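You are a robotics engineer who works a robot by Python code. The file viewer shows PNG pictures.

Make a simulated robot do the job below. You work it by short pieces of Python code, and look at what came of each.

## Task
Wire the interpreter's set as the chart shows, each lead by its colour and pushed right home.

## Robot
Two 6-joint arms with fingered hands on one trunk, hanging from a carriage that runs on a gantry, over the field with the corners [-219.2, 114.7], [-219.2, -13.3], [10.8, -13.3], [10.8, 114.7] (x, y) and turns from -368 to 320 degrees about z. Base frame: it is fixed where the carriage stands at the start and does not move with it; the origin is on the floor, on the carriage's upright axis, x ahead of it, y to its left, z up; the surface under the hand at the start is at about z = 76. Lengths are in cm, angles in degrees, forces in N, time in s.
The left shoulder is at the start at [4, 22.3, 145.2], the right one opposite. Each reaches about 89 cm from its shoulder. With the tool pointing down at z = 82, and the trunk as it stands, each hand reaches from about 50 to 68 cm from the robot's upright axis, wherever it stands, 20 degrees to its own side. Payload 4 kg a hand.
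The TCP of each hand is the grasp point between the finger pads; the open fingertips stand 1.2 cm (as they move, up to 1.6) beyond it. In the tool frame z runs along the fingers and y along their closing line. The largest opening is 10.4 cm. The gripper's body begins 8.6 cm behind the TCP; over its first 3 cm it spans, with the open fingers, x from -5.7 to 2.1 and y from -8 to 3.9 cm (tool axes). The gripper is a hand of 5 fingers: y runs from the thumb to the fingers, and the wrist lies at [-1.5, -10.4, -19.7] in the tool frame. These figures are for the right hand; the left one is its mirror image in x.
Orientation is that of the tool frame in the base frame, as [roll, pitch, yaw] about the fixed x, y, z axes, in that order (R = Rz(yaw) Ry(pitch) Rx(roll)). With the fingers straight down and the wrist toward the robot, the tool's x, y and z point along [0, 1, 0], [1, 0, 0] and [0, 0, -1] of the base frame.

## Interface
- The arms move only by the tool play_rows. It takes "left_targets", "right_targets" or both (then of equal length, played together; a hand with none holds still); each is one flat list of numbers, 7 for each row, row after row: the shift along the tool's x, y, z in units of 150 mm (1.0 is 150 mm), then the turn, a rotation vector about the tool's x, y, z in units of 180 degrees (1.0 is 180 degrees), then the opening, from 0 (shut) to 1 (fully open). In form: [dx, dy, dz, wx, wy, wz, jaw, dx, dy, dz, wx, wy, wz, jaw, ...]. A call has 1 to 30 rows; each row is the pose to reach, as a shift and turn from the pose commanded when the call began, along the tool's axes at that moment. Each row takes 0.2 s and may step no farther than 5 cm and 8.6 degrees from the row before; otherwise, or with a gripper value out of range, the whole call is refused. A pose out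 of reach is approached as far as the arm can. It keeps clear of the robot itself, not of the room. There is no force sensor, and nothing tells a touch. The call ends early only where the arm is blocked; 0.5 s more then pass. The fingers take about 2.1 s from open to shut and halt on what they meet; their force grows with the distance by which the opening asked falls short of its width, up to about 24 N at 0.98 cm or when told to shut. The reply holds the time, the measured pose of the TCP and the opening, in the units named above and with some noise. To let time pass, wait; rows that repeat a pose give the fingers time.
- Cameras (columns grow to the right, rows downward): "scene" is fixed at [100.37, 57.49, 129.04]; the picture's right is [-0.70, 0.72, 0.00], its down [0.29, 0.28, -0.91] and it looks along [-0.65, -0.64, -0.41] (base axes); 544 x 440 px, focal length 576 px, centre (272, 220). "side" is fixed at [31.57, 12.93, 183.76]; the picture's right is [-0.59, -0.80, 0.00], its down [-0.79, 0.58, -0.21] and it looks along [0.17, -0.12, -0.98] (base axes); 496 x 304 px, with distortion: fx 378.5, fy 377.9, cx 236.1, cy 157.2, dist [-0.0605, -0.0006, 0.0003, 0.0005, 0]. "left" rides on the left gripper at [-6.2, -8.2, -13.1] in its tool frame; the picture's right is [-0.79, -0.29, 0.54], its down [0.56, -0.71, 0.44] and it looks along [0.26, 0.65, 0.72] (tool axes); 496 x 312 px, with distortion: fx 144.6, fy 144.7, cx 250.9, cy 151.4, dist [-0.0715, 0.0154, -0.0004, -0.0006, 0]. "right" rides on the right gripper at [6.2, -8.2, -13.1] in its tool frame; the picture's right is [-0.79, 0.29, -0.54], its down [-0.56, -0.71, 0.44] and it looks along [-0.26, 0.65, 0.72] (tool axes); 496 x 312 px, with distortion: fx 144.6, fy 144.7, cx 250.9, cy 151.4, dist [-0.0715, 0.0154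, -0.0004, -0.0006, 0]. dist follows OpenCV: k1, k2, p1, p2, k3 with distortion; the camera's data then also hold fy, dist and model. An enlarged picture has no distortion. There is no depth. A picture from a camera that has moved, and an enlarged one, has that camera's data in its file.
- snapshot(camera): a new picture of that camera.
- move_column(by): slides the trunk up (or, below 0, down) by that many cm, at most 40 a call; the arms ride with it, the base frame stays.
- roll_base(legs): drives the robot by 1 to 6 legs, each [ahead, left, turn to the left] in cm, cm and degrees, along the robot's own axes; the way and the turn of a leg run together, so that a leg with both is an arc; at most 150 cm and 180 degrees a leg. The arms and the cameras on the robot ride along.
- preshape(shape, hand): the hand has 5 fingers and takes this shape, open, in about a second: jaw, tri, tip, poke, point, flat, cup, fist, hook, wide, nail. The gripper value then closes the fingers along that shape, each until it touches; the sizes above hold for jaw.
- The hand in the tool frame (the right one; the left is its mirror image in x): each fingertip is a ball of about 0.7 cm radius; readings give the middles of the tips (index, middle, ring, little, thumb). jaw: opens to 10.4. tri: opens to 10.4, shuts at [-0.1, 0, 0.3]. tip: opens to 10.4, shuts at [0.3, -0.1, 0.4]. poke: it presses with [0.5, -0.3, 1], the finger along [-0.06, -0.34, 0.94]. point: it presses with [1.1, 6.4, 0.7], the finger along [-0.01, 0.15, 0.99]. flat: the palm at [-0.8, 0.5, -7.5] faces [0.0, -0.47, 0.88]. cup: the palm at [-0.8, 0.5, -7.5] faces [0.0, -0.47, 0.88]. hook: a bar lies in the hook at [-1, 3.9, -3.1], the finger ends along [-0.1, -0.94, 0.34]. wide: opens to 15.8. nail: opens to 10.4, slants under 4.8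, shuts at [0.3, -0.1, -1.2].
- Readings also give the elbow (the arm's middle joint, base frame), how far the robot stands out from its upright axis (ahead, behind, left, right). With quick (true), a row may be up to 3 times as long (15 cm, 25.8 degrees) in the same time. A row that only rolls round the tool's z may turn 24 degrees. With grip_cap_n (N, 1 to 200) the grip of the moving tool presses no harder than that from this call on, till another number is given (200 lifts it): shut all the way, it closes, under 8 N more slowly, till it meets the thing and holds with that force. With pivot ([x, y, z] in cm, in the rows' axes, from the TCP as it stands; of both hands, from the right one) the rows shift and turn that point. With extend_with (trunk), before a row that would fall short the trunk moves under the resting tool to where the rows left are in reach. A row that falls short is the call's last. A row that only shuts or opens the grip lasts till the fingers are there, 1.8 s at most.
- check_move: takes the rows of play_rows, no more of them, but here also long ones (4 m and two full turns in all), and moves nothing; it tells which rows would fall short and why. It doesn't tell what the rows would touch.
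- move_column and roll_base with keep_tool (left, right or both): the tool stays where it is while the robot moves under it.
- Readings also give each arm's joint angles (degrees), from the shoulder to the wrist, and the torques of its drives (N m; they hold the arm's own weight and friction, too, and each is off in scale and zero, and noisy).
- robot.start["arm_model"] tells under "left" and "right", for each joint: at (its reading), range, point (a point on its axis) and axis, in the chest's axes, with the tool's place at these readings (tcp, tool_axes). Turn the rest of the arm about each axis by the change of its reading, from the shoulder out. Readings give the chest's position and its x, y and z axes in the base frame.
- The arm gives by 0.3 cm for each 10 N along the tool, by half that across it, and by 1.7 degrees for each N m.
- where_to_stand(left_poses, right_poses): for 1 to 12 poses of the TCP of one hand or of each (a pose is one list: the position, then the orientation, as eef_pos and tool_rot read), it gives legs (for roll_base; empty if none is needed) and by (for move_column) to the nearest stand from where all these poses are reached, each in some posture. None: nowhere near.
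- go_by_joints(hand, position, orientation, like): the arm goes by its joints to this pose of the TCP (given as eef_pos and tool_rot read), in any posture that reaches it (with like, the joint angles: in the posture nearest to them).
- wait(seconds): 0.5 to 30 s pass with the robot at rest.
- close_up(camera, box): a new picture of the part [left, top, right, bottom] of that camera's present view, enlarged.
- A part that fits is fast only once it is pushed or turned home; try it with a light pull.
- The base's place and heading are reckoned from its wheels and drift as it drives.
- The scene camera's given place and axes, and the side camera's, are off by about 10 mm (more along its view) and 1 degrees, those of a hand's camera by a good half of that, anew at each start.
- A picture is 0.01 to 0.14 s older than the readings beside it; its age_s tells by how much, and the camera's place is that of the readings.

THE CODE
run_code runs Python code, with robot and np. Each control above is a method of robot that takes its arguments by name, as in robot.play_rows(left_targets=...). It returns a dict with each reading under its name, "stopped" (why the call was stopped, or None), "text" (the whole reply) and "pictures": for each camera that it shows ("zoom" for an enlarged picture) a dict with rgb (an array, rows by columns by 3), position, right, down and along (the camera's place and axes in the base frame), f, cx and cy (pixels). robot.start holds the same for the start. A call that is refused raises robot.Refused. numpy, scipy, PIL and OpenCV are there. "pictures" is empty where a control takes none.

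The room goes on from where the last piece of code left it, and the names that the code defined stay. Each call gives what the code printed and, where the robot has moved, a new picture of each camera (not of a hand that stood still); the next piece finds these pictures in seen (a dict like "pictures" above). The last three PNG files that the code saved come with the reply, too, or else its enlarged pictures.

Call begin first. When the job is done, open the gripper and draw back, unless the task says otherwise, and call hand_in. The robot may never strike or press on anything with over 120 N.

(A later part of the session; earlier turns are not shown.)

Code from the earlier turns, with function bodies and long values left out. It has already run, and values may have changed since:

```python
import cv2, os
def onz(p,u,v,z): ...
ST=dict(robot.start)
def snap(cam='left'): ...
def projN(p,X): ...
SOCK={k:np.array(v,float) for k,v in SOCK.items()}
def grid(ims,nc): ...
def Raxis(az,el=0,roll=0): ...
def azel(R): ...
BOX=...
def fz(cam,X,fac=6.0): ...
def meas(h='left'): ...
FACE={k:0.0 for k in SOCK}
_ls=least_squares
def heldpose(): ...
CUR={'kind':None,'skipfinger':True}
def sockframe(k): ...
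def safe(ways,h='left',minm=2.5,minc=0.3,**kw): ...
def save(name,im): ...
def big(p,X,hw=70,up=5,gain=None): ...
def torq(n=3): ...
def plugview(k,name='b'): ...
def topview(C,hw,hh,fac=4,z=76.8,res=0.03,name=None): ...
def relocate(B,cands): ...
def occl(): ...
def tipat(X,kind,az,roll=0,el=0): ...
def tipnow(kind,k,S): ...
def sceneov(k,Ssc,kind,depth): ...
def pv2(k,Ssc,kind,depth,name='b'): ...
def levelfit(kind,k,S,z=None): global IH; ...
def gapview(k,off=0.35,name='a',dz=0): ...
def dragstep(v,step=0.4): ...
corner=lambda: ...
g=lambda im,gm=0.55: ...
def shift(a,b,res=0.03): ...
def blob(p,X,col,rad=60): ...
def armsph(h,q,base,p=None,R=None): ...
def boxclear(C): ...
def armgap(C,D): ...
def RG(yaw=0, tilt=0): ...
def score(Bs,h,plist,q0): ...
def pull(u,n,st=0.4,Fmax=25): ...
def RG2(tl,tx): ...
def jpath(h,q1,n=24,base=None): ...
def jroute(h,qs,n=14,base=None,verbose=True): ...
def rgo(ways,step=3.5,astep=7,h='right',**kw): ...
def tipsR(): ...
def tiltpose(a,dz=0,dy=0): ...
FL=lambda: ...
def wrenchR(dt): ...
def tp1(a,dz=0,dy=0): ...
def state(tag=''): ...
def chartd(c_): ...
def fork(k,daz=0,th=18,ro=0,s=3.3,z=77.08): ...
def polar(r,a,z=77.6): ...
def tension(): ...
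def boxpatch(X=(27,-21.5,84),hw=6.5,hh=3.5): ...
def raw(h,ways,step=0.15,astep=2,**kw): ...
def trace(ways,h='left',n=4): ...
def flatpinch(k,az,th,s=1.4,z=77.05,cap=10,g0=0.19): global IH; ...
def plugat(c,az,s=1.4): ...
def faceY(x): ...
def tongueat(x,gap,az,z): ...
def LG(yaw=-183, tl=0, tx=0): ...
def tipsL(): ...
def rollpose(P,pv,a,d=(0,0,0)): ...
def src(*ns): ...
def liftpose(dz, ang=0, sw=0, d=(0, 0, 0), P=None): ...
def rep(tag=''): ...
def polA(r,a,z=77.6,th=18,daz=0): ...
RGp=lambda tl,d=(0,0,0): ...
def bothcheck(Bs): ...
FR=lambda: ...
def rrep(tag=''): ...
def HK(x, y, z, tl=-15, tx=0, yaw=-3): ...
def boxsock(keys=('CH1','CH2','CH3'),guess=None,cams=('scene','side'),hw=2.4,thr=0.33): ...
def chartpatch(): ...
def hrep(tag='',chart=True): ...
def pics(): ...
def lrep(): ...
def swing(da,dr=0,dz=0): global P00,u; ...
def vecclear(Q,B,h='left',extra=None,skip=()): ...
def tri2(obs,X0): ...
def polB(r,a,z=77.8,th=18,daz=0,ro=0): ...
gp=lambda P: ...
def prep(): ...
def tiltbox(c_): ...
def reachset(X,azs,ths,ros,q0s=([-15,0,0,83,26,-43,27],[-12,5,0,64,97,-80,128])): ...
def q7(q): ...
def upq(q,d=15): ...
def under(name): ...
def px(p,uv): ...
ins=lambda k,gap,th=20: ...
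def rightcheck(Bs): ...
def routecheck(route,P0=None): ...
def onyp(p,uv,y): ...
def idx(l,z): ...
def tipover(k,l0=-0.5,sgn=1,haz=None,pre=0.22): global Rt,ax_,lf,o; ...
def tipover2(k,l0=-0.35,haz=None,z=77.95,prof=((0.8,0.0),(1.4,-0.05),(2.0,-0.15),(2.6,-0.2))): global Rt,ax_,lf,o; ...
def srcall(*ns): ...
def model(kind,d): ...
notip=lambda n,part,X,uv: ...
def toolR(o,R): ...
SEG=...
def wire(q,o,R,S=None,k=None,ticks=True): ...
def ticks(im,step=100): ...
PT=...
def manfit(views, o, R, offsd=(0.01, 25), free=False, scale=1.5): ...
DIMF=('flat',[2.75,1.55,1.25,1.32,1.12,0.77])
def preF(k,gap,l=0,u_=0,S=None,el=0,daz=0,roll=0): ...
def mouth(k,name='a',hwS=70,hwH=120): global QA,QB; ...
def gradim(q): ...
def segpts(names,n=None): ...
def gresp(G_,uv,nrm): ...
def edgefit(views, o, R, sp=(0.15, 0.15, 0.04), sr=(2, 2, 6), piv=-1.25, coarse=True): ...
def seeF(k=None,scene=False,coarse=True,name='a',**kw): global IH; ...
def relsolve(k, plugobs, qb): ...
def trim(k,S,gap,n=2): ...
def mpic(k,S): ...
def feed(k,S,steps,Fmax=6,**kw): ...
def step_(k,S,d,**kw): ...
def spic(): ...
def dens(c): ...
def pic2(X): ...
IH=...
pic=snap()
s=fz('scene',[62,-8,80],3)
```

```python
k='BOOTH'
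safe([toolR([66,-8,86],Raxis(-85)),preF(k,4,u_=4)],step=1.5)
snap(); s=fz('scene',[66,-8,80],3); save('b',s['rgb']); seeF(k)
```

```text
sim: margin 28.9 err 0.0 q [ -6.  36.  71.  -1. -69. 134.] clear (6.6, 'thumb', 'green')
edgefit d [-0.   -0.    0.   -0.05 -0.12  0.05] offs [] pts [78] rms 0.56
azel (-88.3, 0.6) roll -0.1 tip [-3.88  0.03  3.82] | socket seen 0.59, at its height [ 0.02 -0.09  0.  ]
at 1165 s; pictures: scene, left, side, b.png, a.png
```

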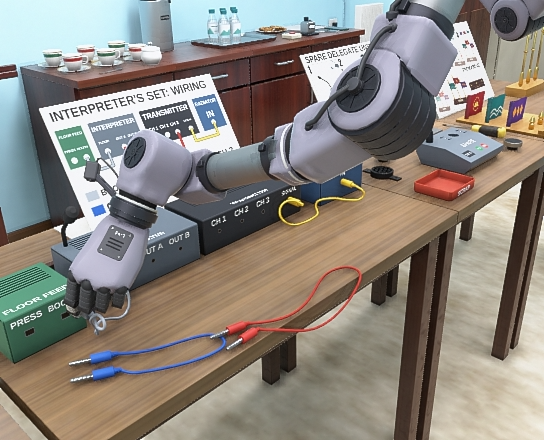

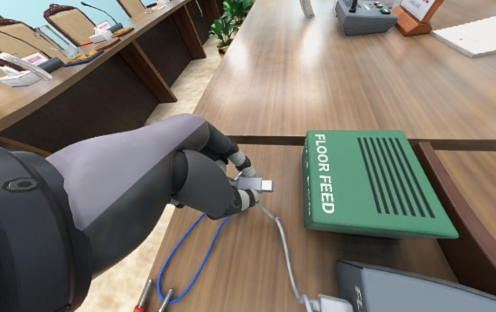

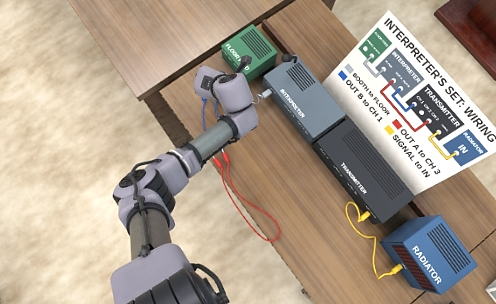

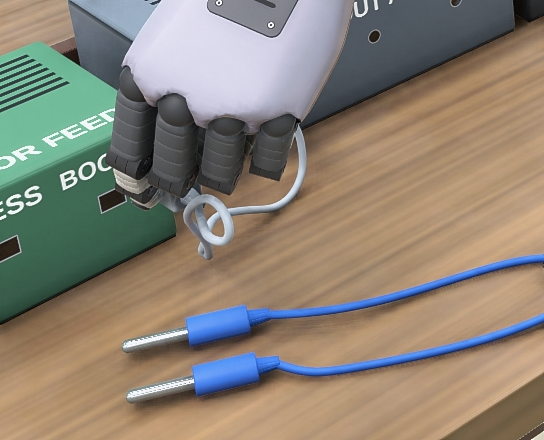

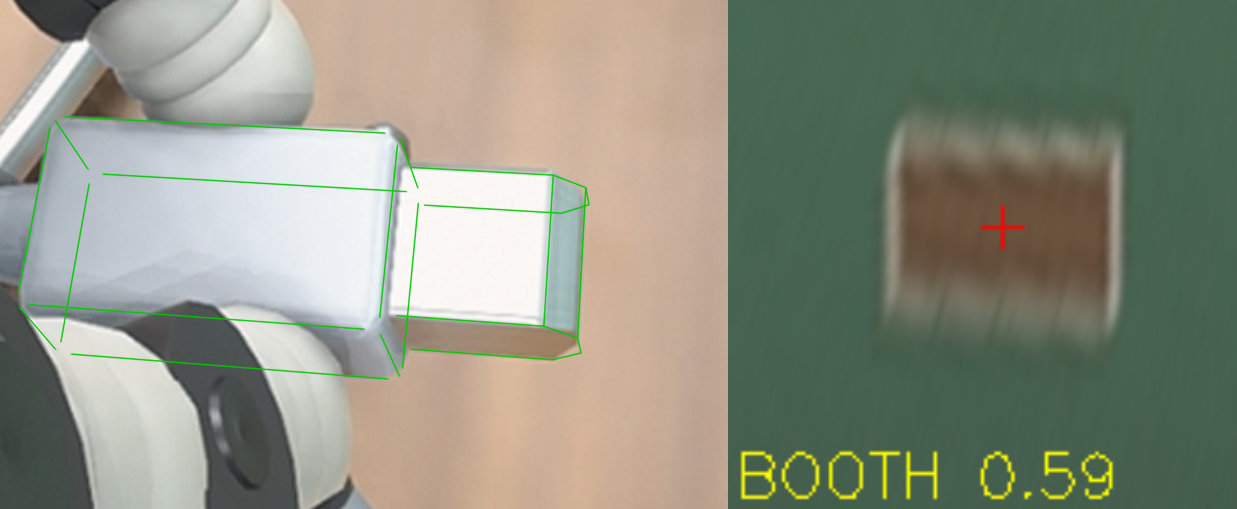

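```python
print(BOX['green']); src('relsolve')
safe([preF(k,4)],step=1.0)
seeF(k); s=fz('scene',[70.5,-12,80],6); save('b',big(s,[70.5,-12,80],200,2.5,0.8)['rgb'])
```

```text
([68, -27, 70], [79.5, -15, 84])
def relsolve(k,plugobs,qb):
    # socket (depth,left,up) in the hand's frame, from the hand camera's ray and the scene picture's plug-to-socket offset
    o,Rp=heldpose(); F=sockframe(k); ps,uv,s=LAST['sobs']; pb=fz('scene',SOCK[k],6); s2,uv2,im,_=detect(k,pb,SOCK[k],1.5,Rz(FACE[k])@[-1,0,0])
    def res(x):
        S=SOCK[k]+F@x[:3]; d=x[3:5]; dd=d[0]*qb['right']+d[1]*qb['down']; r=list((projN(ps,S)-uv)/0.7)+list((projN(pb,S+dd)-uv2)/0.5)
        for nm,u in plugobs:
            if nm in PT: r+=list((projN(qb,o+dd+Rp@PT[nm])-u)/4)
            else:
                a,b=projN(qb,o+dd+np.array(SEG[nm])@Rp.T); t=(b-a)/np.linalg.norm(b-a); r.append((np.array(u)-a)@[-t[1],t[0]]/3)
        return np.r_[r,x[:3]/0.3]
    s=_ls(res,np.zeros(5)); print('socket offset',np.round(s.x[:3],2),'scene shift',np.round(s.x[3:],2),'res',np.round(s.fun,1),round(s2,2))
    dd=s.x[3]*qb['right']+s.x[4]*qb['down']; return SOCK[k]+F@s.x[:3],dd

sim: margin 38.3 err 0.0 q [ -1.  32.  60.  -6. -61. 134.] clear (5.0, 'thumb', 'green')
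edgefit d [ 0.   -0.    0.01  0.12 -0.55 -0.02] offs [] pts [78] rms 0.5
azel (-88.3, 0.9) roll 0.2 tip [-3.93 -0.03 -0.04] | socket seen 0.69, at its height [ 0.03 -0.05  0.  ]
at 1166 s; pictures: scene, left, side, a.png, b.png
```

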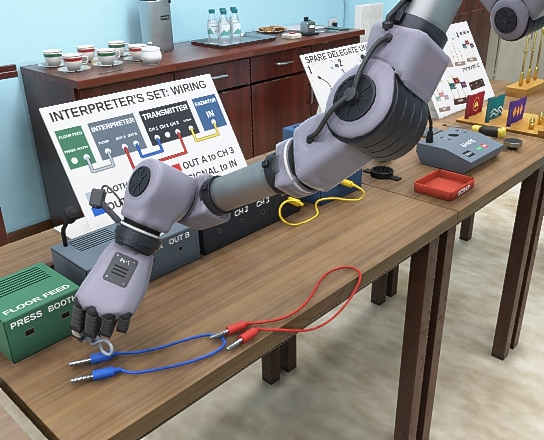

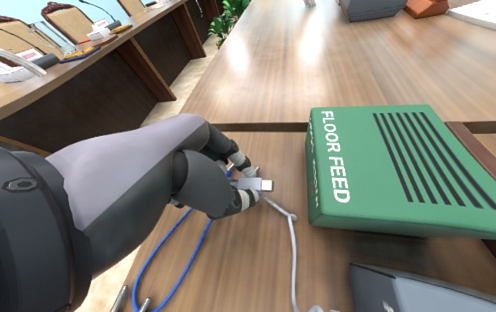

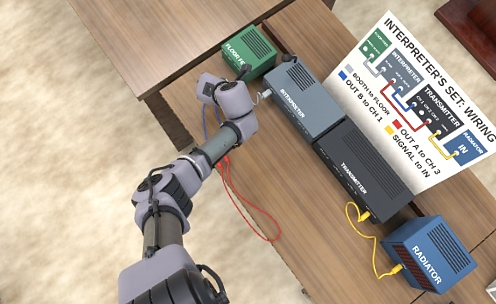

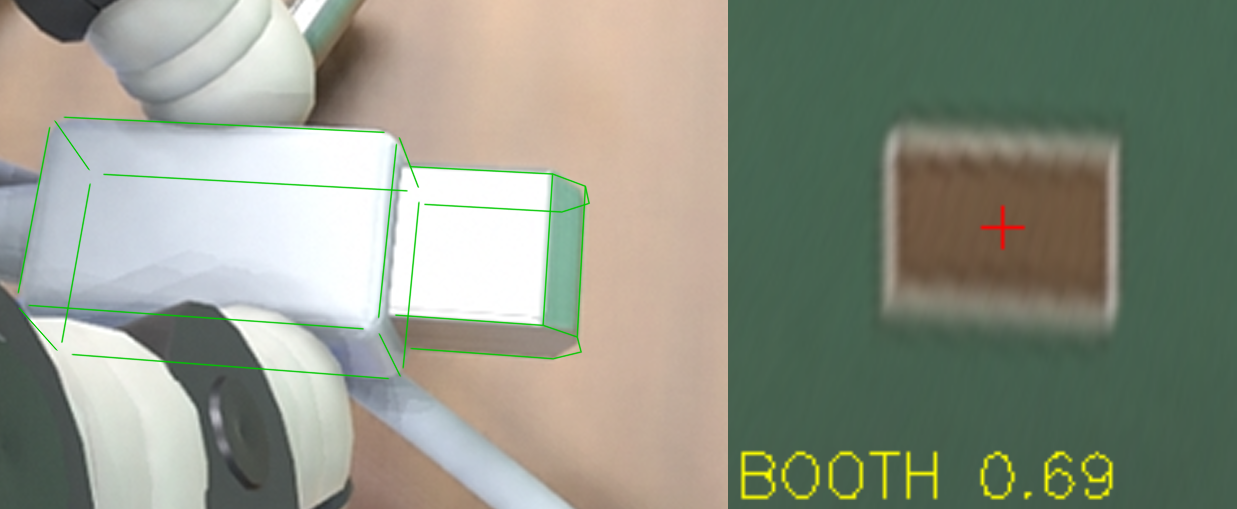

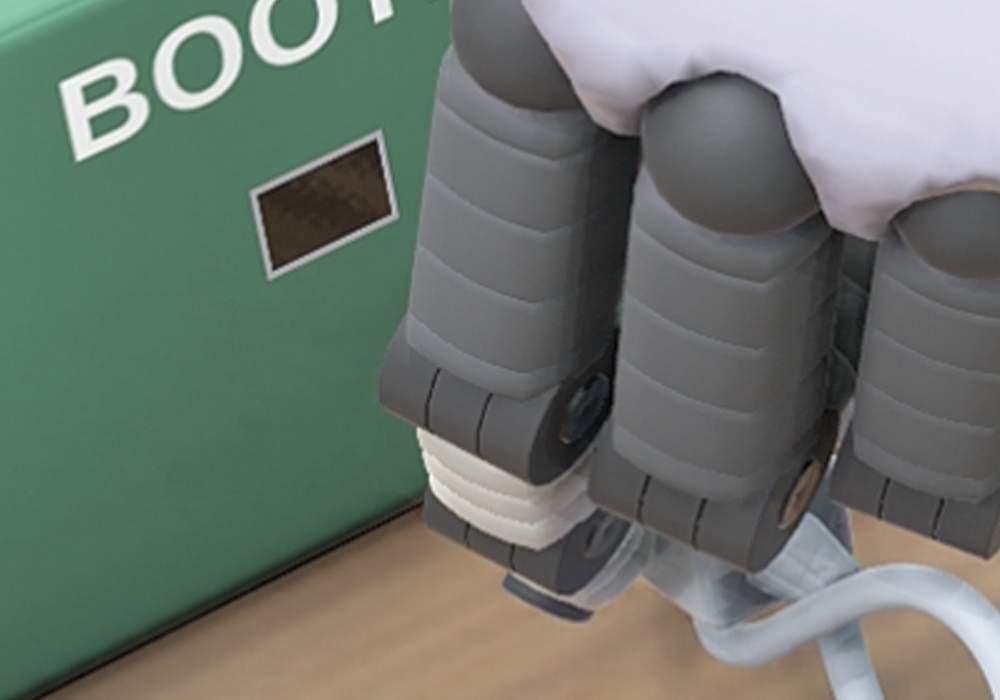

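```python
safe([preF(k,3.0,daz=27)],step=1.0,astep=4)
seeF(k,scene=True)
qb=fz('scene',[70.5,-13.5,80],6); o,Rp=heldpose(); qb2=big(qb,o+Rp[:,0]*1.3,110,5,0.8); save('b',wire(qb2,o,Rp,SOCK[k],k)); print(PT.keys(),SEG.keys())
```

```text
sim: margin 22.1 err 0.0 q [ 15.  27.  43.  -8. -75. 150.] clear (2.4, 'thumb', 'green')
edgefit d [-0.    0.   -0.   -0.55  0.7   0.24] offs [-4.5  1.9] pts [78, 44] rms 0.53
azel (-61.0, -0.4) roll -0.7 tip [-2.96 -0.01 -0.1 ]
dict_keys(['TFL', 'TFR', 'BFL', 'BFR', 'NTL', 'NTR', 'NBL', 'NBR', 'boot']) dict_keys(['tl', 'tr', 'tf', 'bl', 'br', 'nl', 'nr', 'nt', 'cl', 'cl2', 'cr', 'cr2', 'LT', 'LB', 'Lr', 'Lf', 'RT', 'RB', 'Rr', 'Rf', 'Tr', 'Tf', 'Br', 'Bf'])
at 1168 s; pictures: scene, left, side, a.png, b.png
```

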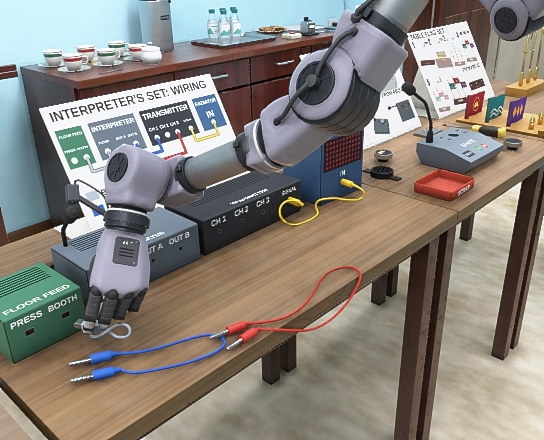

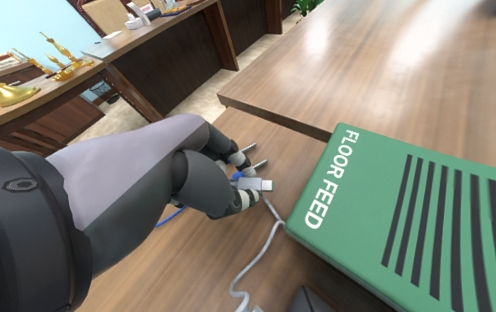

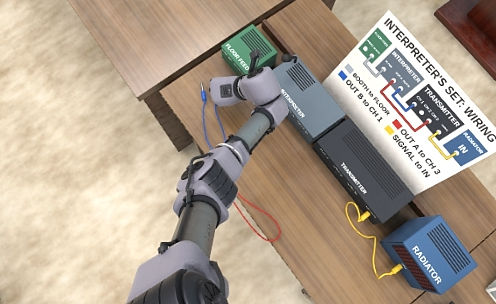

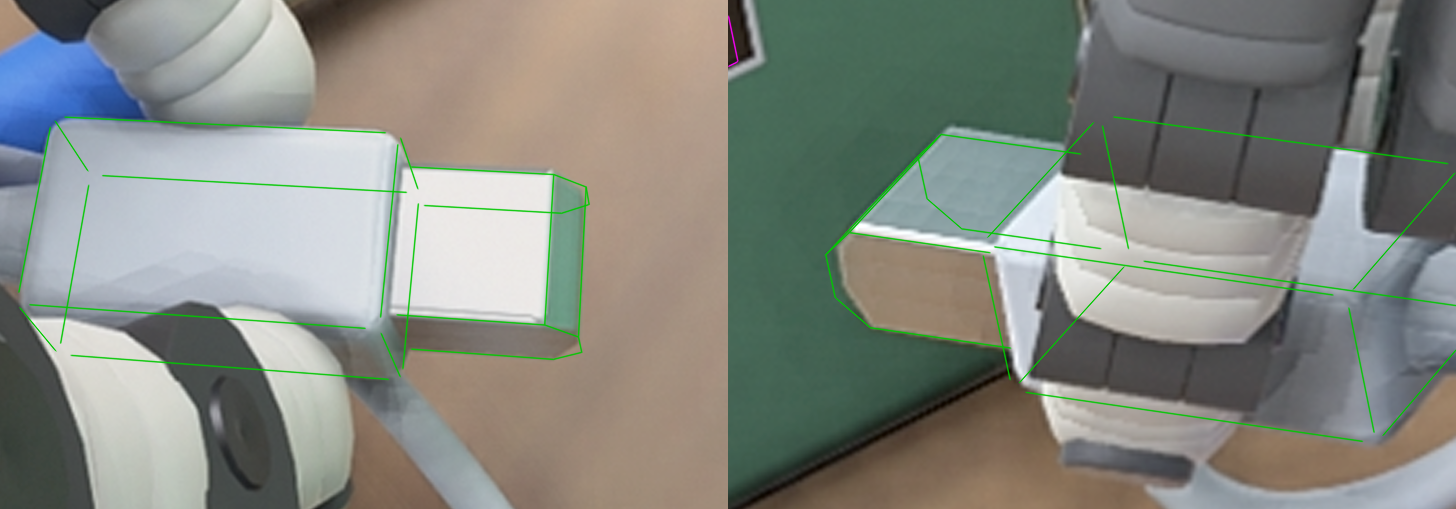

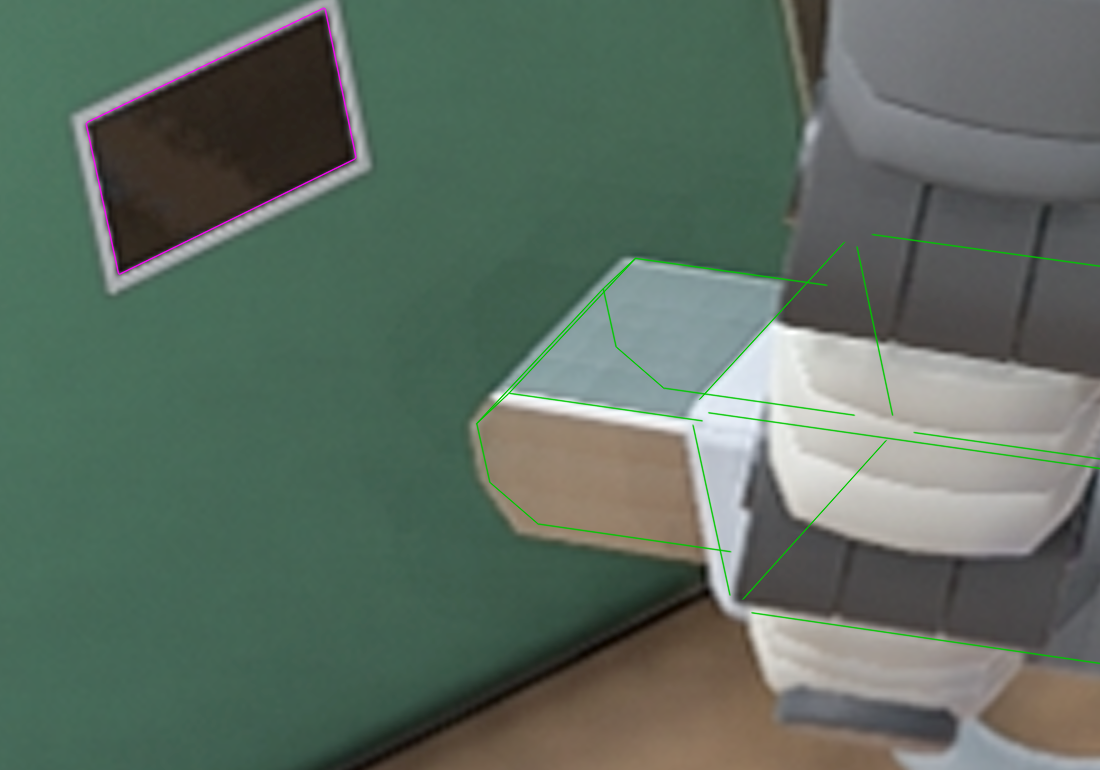

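```python
safe([preF(k,3.5)],step=1.0,astep=4); seeF(k)
F=sockframe(k); S1=SOCK[k]+F@np.array([0.02,-0.08,0.07])
safe([preF(k,1.2,S=S1)],step=0.5,minc=-0.5); seeF(k,name='b')
```

```text
sim: margin 25.4 err 0.0 q [ -0.  31.  58.  -7. -61. 134.] clear (2.8, 'thumb', 'green')
edgefit d [ 0.01 -0.01  0.    0.3  -1.35  0.09] offs [] pts [77] rms 0.53
azel (-88.2, 1.7) roll 0.5 tip [-3.54  0.05 -0.15] | socket seen 0.61, at its height [-0.06 -0.07  0.  ]
sim: margin 40.0 err 0.0 q [  6.  30.  52.  -8. -61. 130.] clear (2.3, 'thumb', 'green')
edgefit d [-0.01 -0.01  0.    0.49 -0.02  0.17] offs [] pts [72] rms 0.47
azel (-88.0, 0.1) roll 0.5 tip [-1.06 -0.21 -0.05]
at 1171 s; pictures: scene, left, side, a.png, b.png
```

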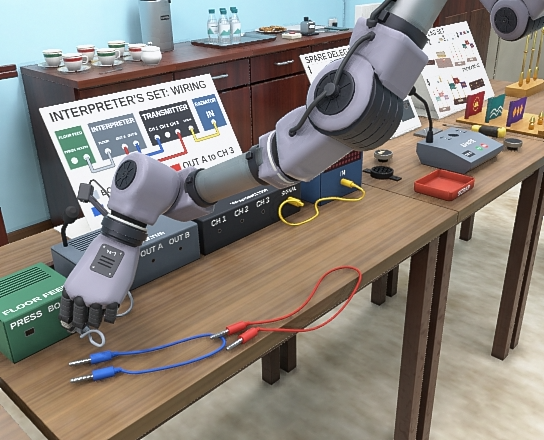

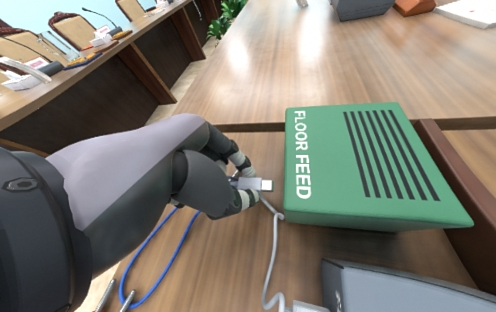

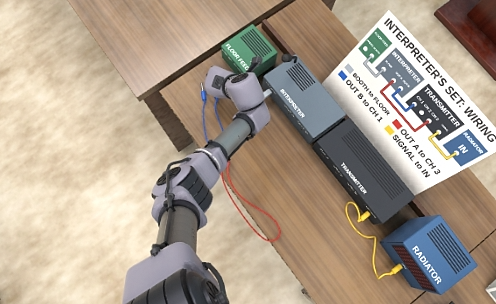

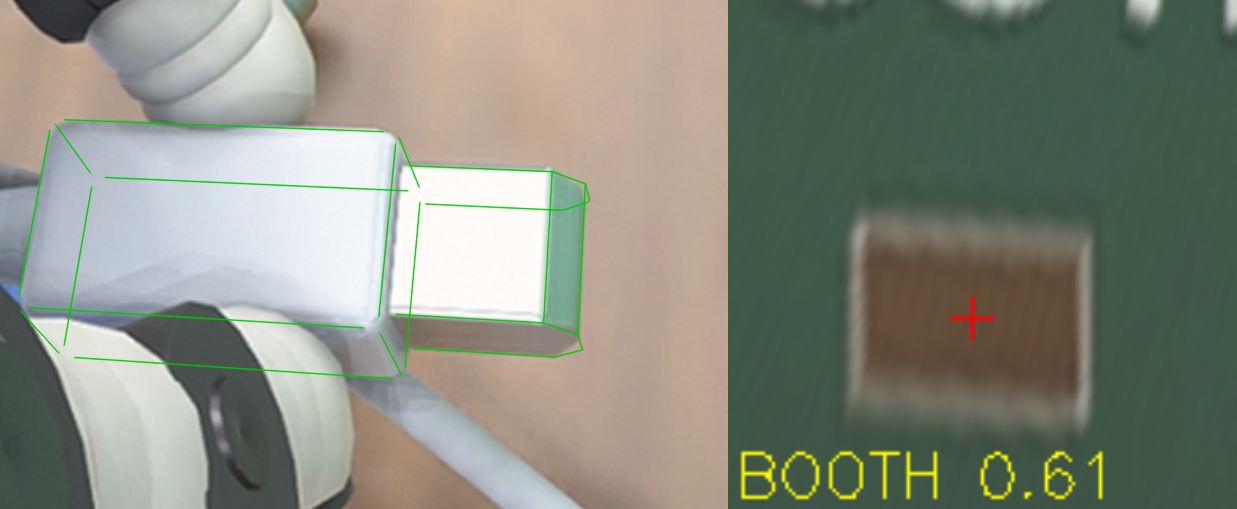

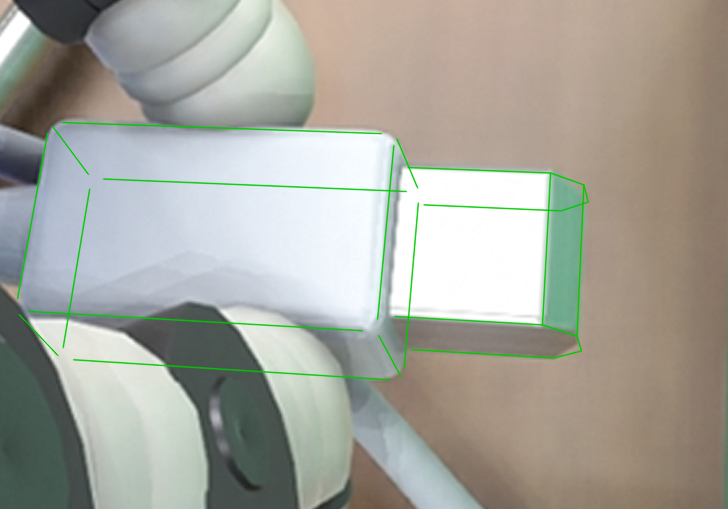

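```python
G0=fz('scene',SOCK['PRESS'],6)
safe([preF(k,0.45,S=S1)],step=0.3,minc=-0.5); trim(k,S1,0.45,n=3)
T0=torq(1); ims=[]; CUR['kind']='grey'
feed(k,S1,[.3,.25,.25,.25,.2],Fmax=4.5)
save('a',grid(ims,3) if len(ims)>1 else ims[0])
```

```text
sim: margin 39.8 err 0.02 q [  8.  30.  50.  -8. -60. 129.] clear (1.6, 'thumb', 'green')
err [-0.07 -0.03  0.15] err [-0.05 -0.14  0.02] err [-0.    0.06  0.02] 
tip [-0.22 -0.08  0.26] lag [-0.01  0.01  0.05] F [-4.  -4.9  5.5] [-0.62, 1.14, 0.42] [0.12, -1.44, 0.3]
tip [-0.08 -0.08  0.21] lag [-0.12  0.01 -0.01] F [-1.8 -4.1  2.2] [-0.62, 1.14, 0.42] [0.12, -1.44, 0.3]
tip [ 0.38 -0.09 -0.01] lag [ 0.08 -0.   -0.23] F [-0.7 -3.3  2.3] [-0.62, 1.14, 0.42] [0.12, -1.44, 0.3]
tip [ 0.49 -0.26  0.18] lag [-0.05 -0.17 -0.03] F [ 3.9 -0.3 -2.8] [-0.67, 1.2, 0.38] [0.23, -1.4, 0.23]
tip [ 0.64 -0.15  0.04] lag [-0.11 -0.06 -0.17] F [ 0.5 -4.6  2.5] [-0.66, 1.19, 0.52] [0.24, -1.29, 0.29]
at 1178 s; pictures: scene, left, side, a.png
```

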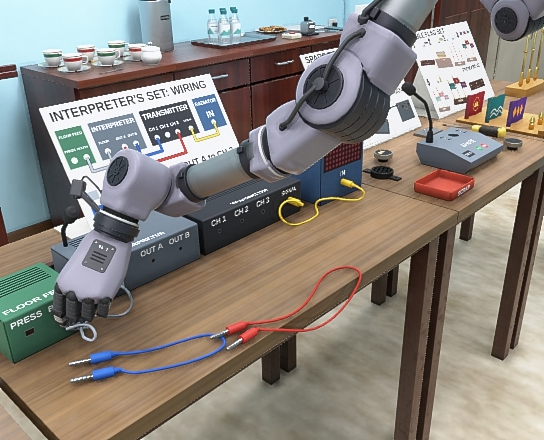

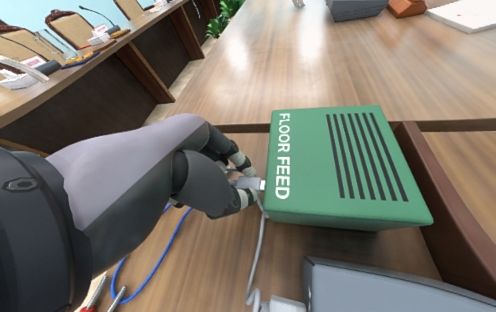

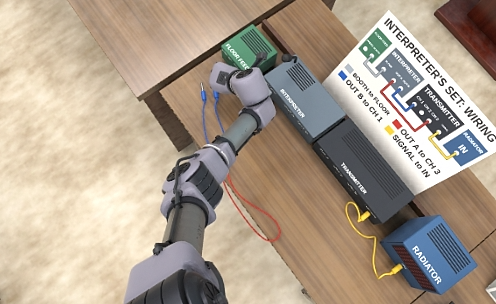

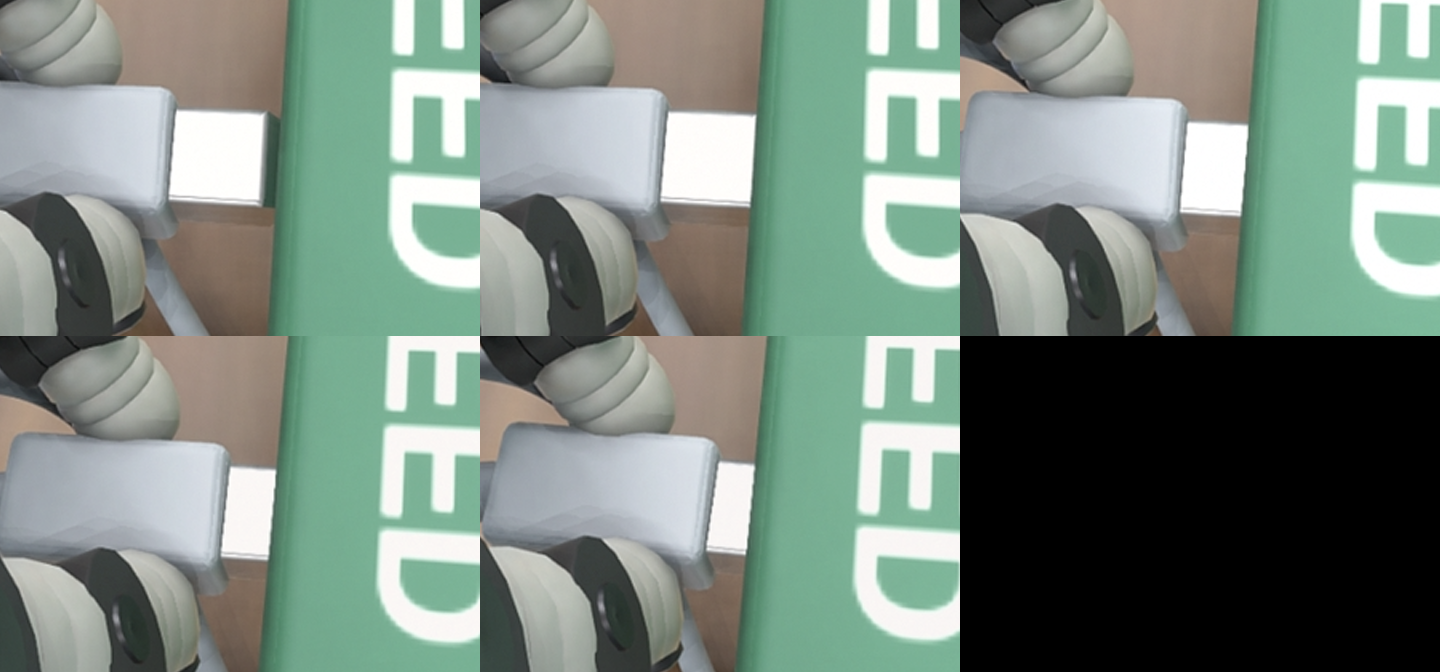

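```python
IHold=IH
seeF(k); s=fz('scene',[70.5,-13.5,80],6); o,Rp=heldpose(); save('b',wire(big(s,[70.5,-13.5,80],130,4,0.8),o,Rp,SOCK[k],k))
print(np.round(IH[0]-IHold[0],2))
```

```text
edgefit d [-0.13  0.07  0.   -1.37  0.25 -3.41] offs [] pts [33] rms 0.39
azel (-91.4, 0.1) roll -1.2 tip [ 0.52 -0.32  0.1 ]
[ 0.11  0.05 -0.04]
at 1178 s; pictures: a.png, b.png
```

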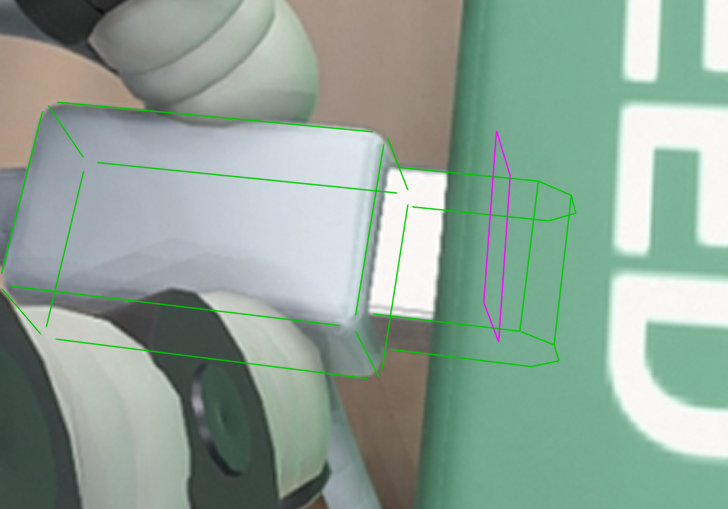

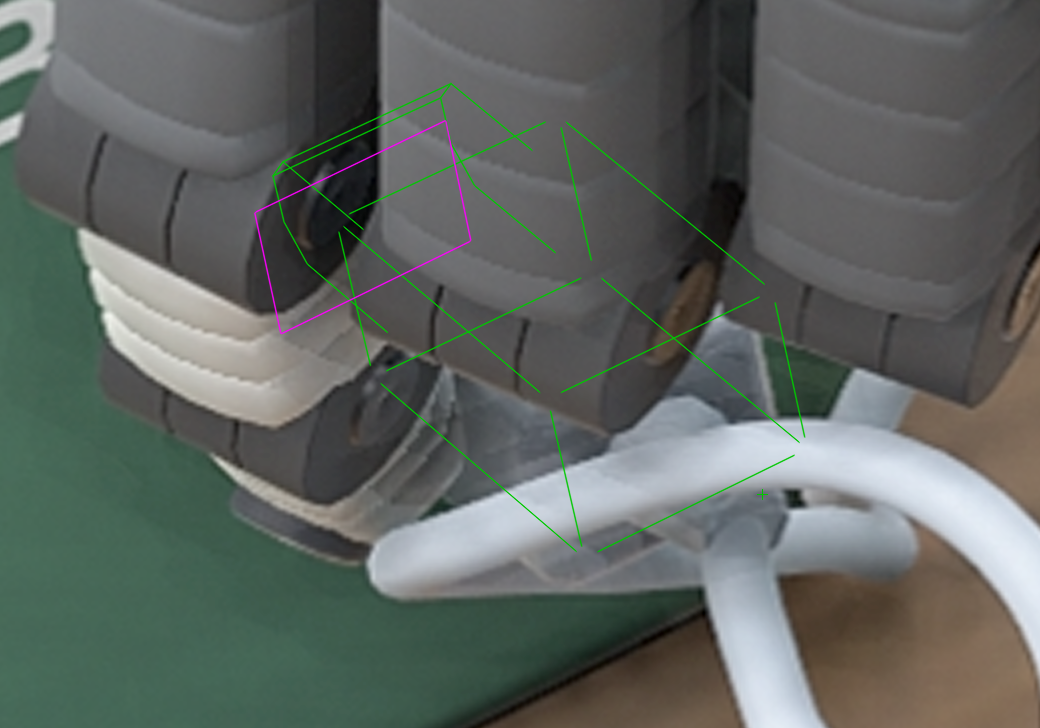

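```python
def boxshift(G0,X=None,hw=60):
    X=SOCK['PRESS'] if X is None else X
    G1=fz('scene',X,6); a=cv2.cvtColor(G0['rgb'],cv2.COLOR_RGB2GRAY).astype(np.float32); b=cv2.cvtColor(G1['rgb'],cv2.COLOR_RGB2GRAY).astype(np.float32)
    u,v=[int(x) for x in projN(G0,X)]; T=a[v-hw:v+hw,u-hw:u+hw]; r=cv2.matchTemplate(b,T,cv2.TM_CCOEFF_NORMED); _,m,_,l=cv2.minMaxLoc(r)
    uv=np.array(projN(G0,X))+[l[0]-(u-hw),l[1]-(v-hw)]; d=onz(G0,*uv,X[2])-X; print('box shift',np.round(d,2),round(m,2)); return d
boxshift(G0)
t=[]
for j in range(6): snap(); o,Rp=heldpose(); t.append(np.r_[sockframe(k).T@(o+1.32*Rp[:,0]-S1),azel(Rp)])
print(np.round(np.mean(t,0),2),np.round(np.std(t,0),2)); print(sockframe(k).T@FL())
```

```text
box shift [ 0. -0.  0.] 1.0
[  0.5   -0.24   0.03 -91.4    0.1 ] [0. 0. 0. 0. 0.]
[ 0.51 -4.6   2.49]
at 1178 s; pictures: 3318_zoom.png
```

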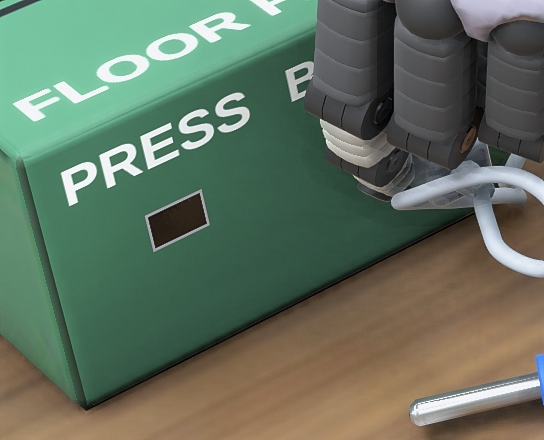

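```python
ims=[]
step_(k,S1,[0.0,-0.1,0.12],grip_cap_n=14)
step_(k,S1,[0.15,0,0.0])
step_(k,S1,[0.15,0,0.0])
save('b',grid(ims,3)); seeF(k); boxshift(G0)
s=fz('scene',[70.5,-13.5,80],6); o,Rp=heldpose(); save('c',wire(big(s,[70.5,-13.5,80],130,4,0.8),o,Rp,SOCK[k],k))
```

```text
[0.0, -0.1, 0.12] tip [ 0.53 -0.26  0.16] lag [-0.09  0.02 -0.16] F [ 0.6 -4.4  1.8] [-0.61, 1.2, 0.54] [0.3, -1.14, 0.2]
[0.15, 0, 0.0] tip [ 0.5  -0.27  0.21] lag [-0.26 -0.   -0.11] F [ 3.9 -3.2 -0.7] [-0.61, 1.2, 0.54] [0.31, -1.24, 0.18]
[0.15, 0, 0.0] tip [ 0.5  -0.19  0.19] lag [-0.42  0.08 -0.13] F [ 2.4 -5.4  1.3] [-0.61, 1.2, 0.54] [0.27, -1.07, 0.18]
edgefit d [ 0.17 -0.04 -0.    0.17  0.86  1.86] offs [] pts [24] rms 0.43
azel (-89.4, -0.9) roll -0.9 tip [ 0.68 -0.23  0.21]
box shift [ 0. -0.  0.] 1.0
at 1179 s; pictures: scene, side, b.png, a.png, c.png
```

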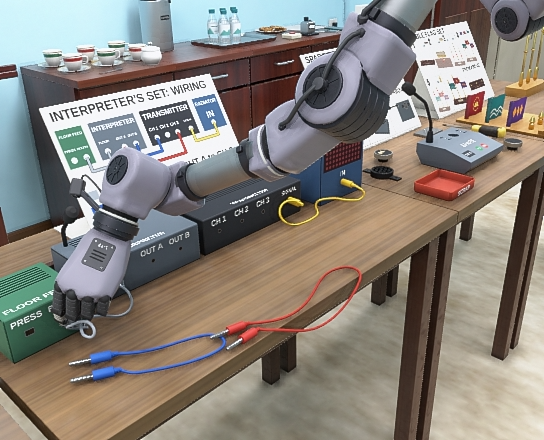

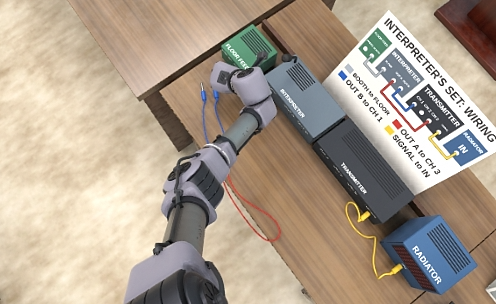

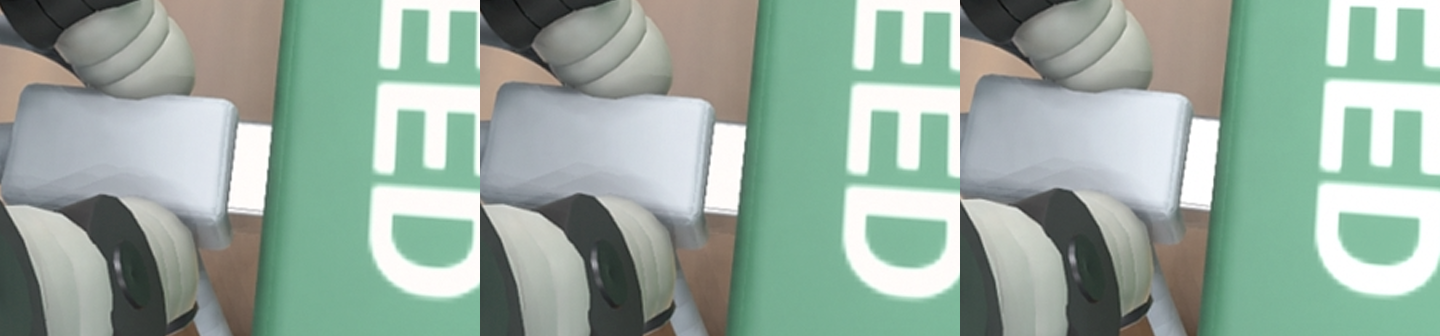

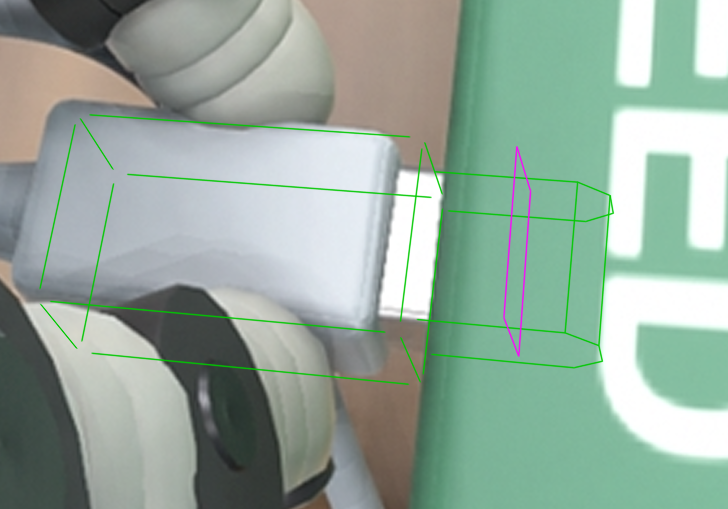

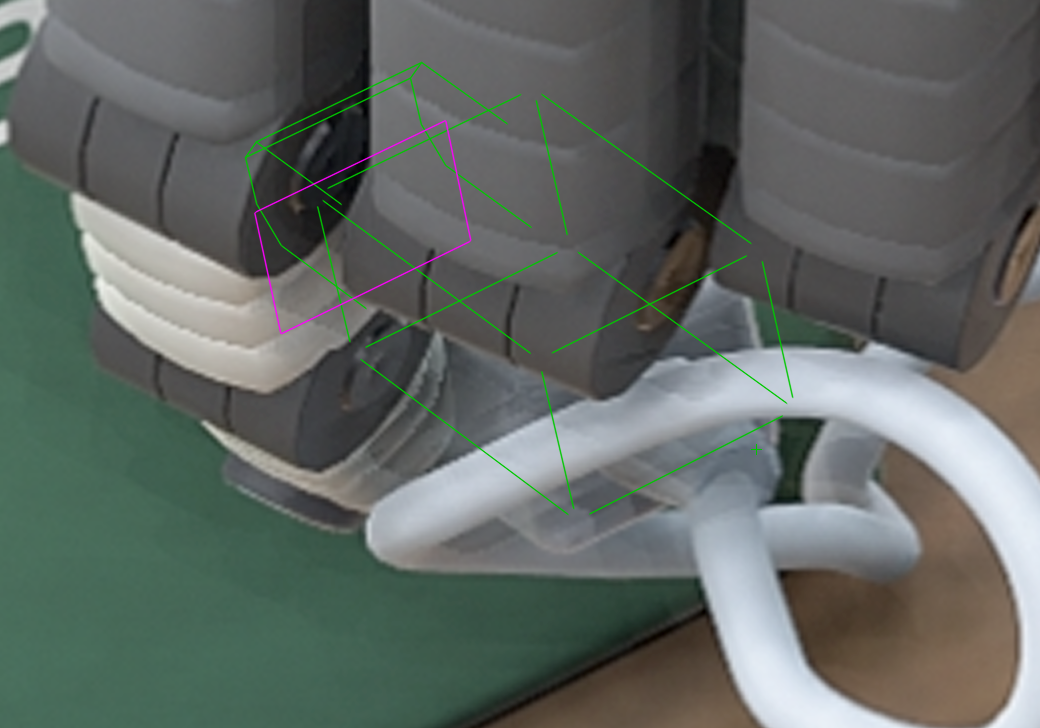

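```python
IH=(IH[0]-IH[1][:,0]*0.2,IH[1])
ims=[]
step_(k,S1,[0.0,-0.1,0.0])
step_(k,S1,[0.0,-0.1,0.0])
save('b',grid(ims,2)); seeF(k,coarse=False); boxshift(G0)
s=fz('scene',[70.5,-13.5,80],6); o,Rp=heldpose(); save('c',wire(big(s,[70.5,-13.5,80],130,4,0.8),o,Rp,SOCK[k],k))
```

```text
[0.0, -0.1, 0.0] tip [ 0.47 -0.18  0.13] lag [-0.41  0.15 -0.15] F [ 4.5 -4.8 -0.5] [-0.72, 1.17, 0.56] [0.27, -1.07, 0.18]
[0.0, -0.1, 0.0] tip [ 0.51 -0.13  0.28] lag [-0.37  0.31 -0.01] F [ 2.  -8.8  2.8] [-0.72, 1.17, 0.56] [0.27, -1.07, 0.18]
edgefit d [-0.03  0.05 -0.    1.24  0.14  1.73] offs [] pts [30] rms 0.47
azel (-88.0, -0.9) roll 0.3 tip [ 0.5  -0.08  0.33]
box shift [ 0. -0.  0.] 1.0
at 1180 s; pictures: scene, side, b.png, a.png, c.png
```

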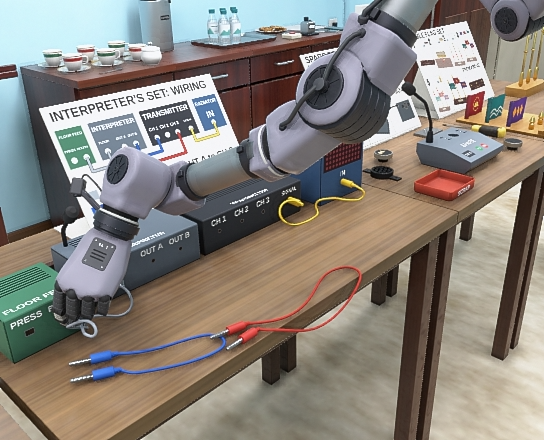

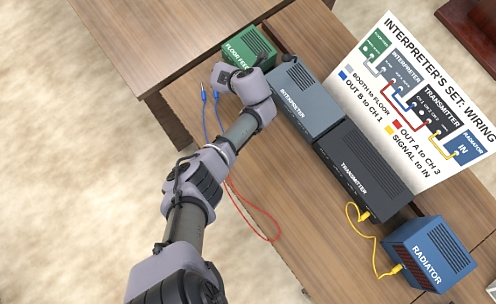

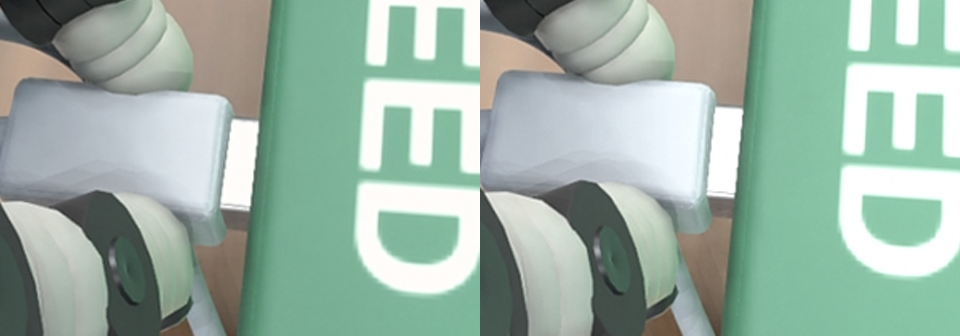

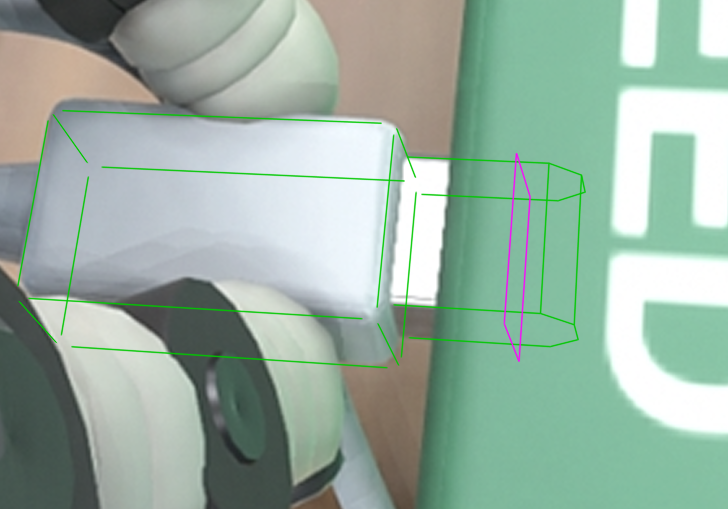

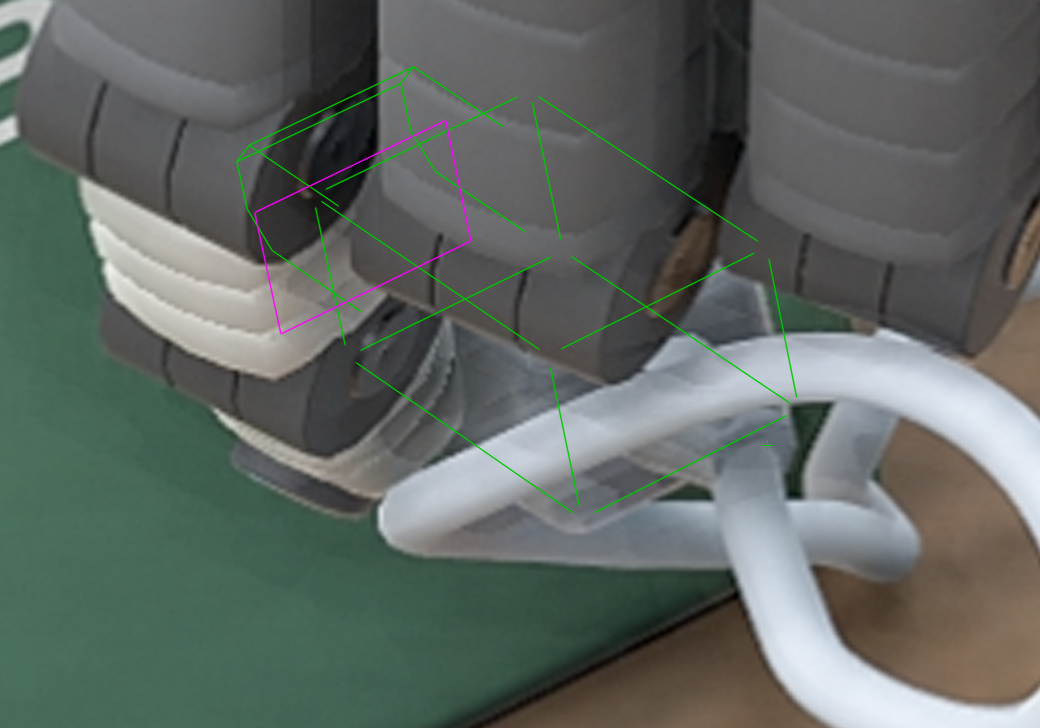

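```python
print(PT,DIMF)
qs=big(s,[70.5,-13.5,80],130,4,0.8); F=sockframe(k)
def rearfit(qs,obs,k,yaw=0):
    F=sockframe(k)
    def pose(x):
        Rp=Raxis(-90+FACE[k]+yaw+x[2],x[1]); return SOCK[k]+Rp[:,0]*(x[0]-1.32),Rp
    def res(x):
        o,Rp=pose(x); r=[]
        for X,u in obs: r+=list((projN(qs,o+Rp@np.array(X))-u)/4)
        return np.r_[r,x[2]/1.0]
    r=_ls(res,[0.5,0,0]); print('depth,el,yaw',np.round(r.x,2),'res',np.round(r.fun,1)); return pose(r.x)
print(SEG['LB'],SEG['RT'])
```

```text
{'TFL': [np.float64(1.1), np.float64(0.56), np.float64(0.385)], 'TFR': [np.float64(1.1), np.float64(-0.56), np.float64(0.385)], 'BFL': [np.float64(1.1), np.float64(0.56), np.float64(-0.385)], 'BFR': [np.float64(1.1), np.float64(-0.56), np.float64(-0.385)], 'NTL': [np.float64(1.32), np.float64(0.56), np.float64(0.17325)], 'NTR': [np.float64(1.32), np.float64(-0.56), np.float64(0.17325)], 'NBL': [np.float64(1.32), np.float64(0.56), np.float64(-0.17325)], 'NBR': [np.float64(1.32), np.float64(-0.56), np.float64(-0.17325)], 'boot': [-3.75, 0, 0]} ('flat', [2.75, 1.55, 1.25, 1.32, 1.12, 0.77])
([-2.62, 0.737, -0.587], [-0.13, 0.737, -0.587]) ([-2.62, -0.737, 0.587], [-0.13, -0.737, 0.587])
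at 1180 s; pictures: none, as the robot has not moved
```

```python
cb=[-2.71,0.735,-0.585]; ct=[-2.71,-0.735,0.585]
o2,R2=rearfit(qs,[(cb,(580,532)),(ct,(760,285))],k)
save('c',wire(qs,o2,R2,SOCK[k],k))
```

```text
depth,el,yaw [ 0.44 -4.25  0.38] res [ 0.2  3.9 -0.6 -3.3  0.4]
at 1180 s; pictures: c.png
```

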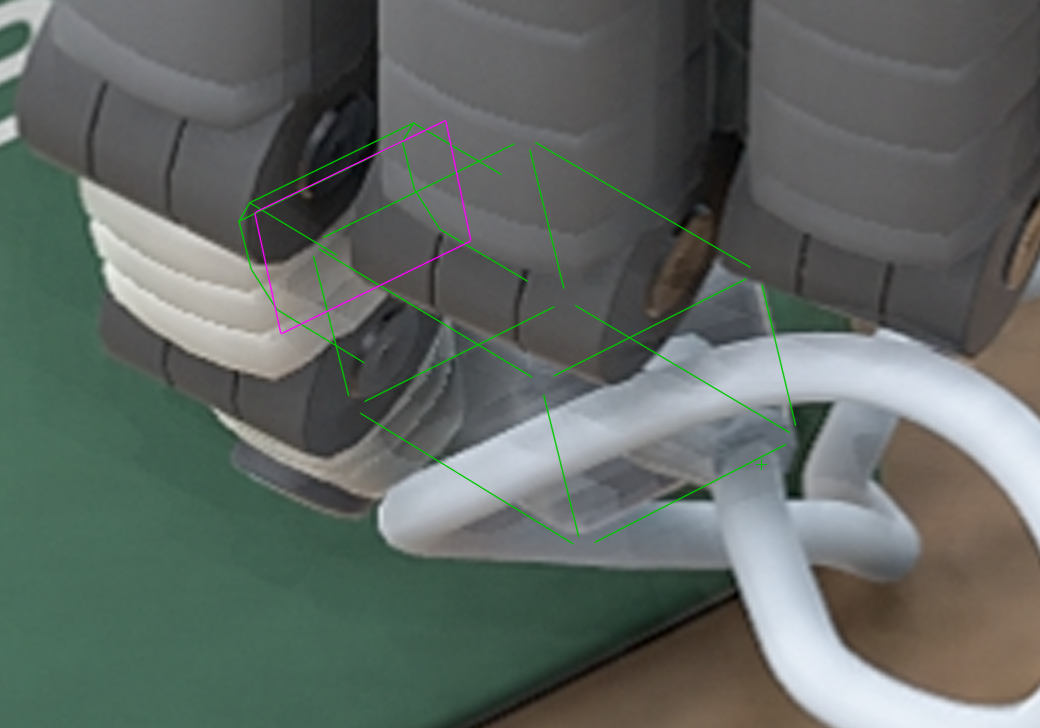

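```python
def both(k,S,d,**kw):
    f=step_(k,S,d,**kw); X=SOCK[k]-sockframe(k)[:,0]*1.8; s=fz('scene',X,6); q=big(s,X,110,2.18,0.8); 
    Rp=Raxis(-90+FACE[k]); ims.append(wire(q,SOCK[k]+Rp[:,0]*(0.45-1.32),Rp,SOCK[k],k)); return f
ims=[]
both(k,S1,[0.0,0,-0.08]); both(k,S1,[0.0,0,-0.08])
h=min(i.shape[0] for i in ims); w=min(i.shape[1] for i in ims); save('b',grid([i[:h,:w] for i in ims],2)); boxshift(G0)
```

```text
[0.0, 0, -0.08] tip [ 0.59 -0.08  0.16] lag [-0.26  0.23 -0.04] F [ 2.5 -5.5  0. ] [-0.72, 1.17, 0.56] [0.27, -1.07, 0.18]
[0.0, 0, -0.08] tip [ 0.59 -0.08  0.11] lag [-0.26  0.24 -0.01] F [ 1.5 -7.4  0.3] [-0.72, 1.17, 0.56] [0.2, -1.07, 0.25]
box shift [ 0. -0.  0.] 1.0
at 1181 s; pictures: scene, side, b.png
```

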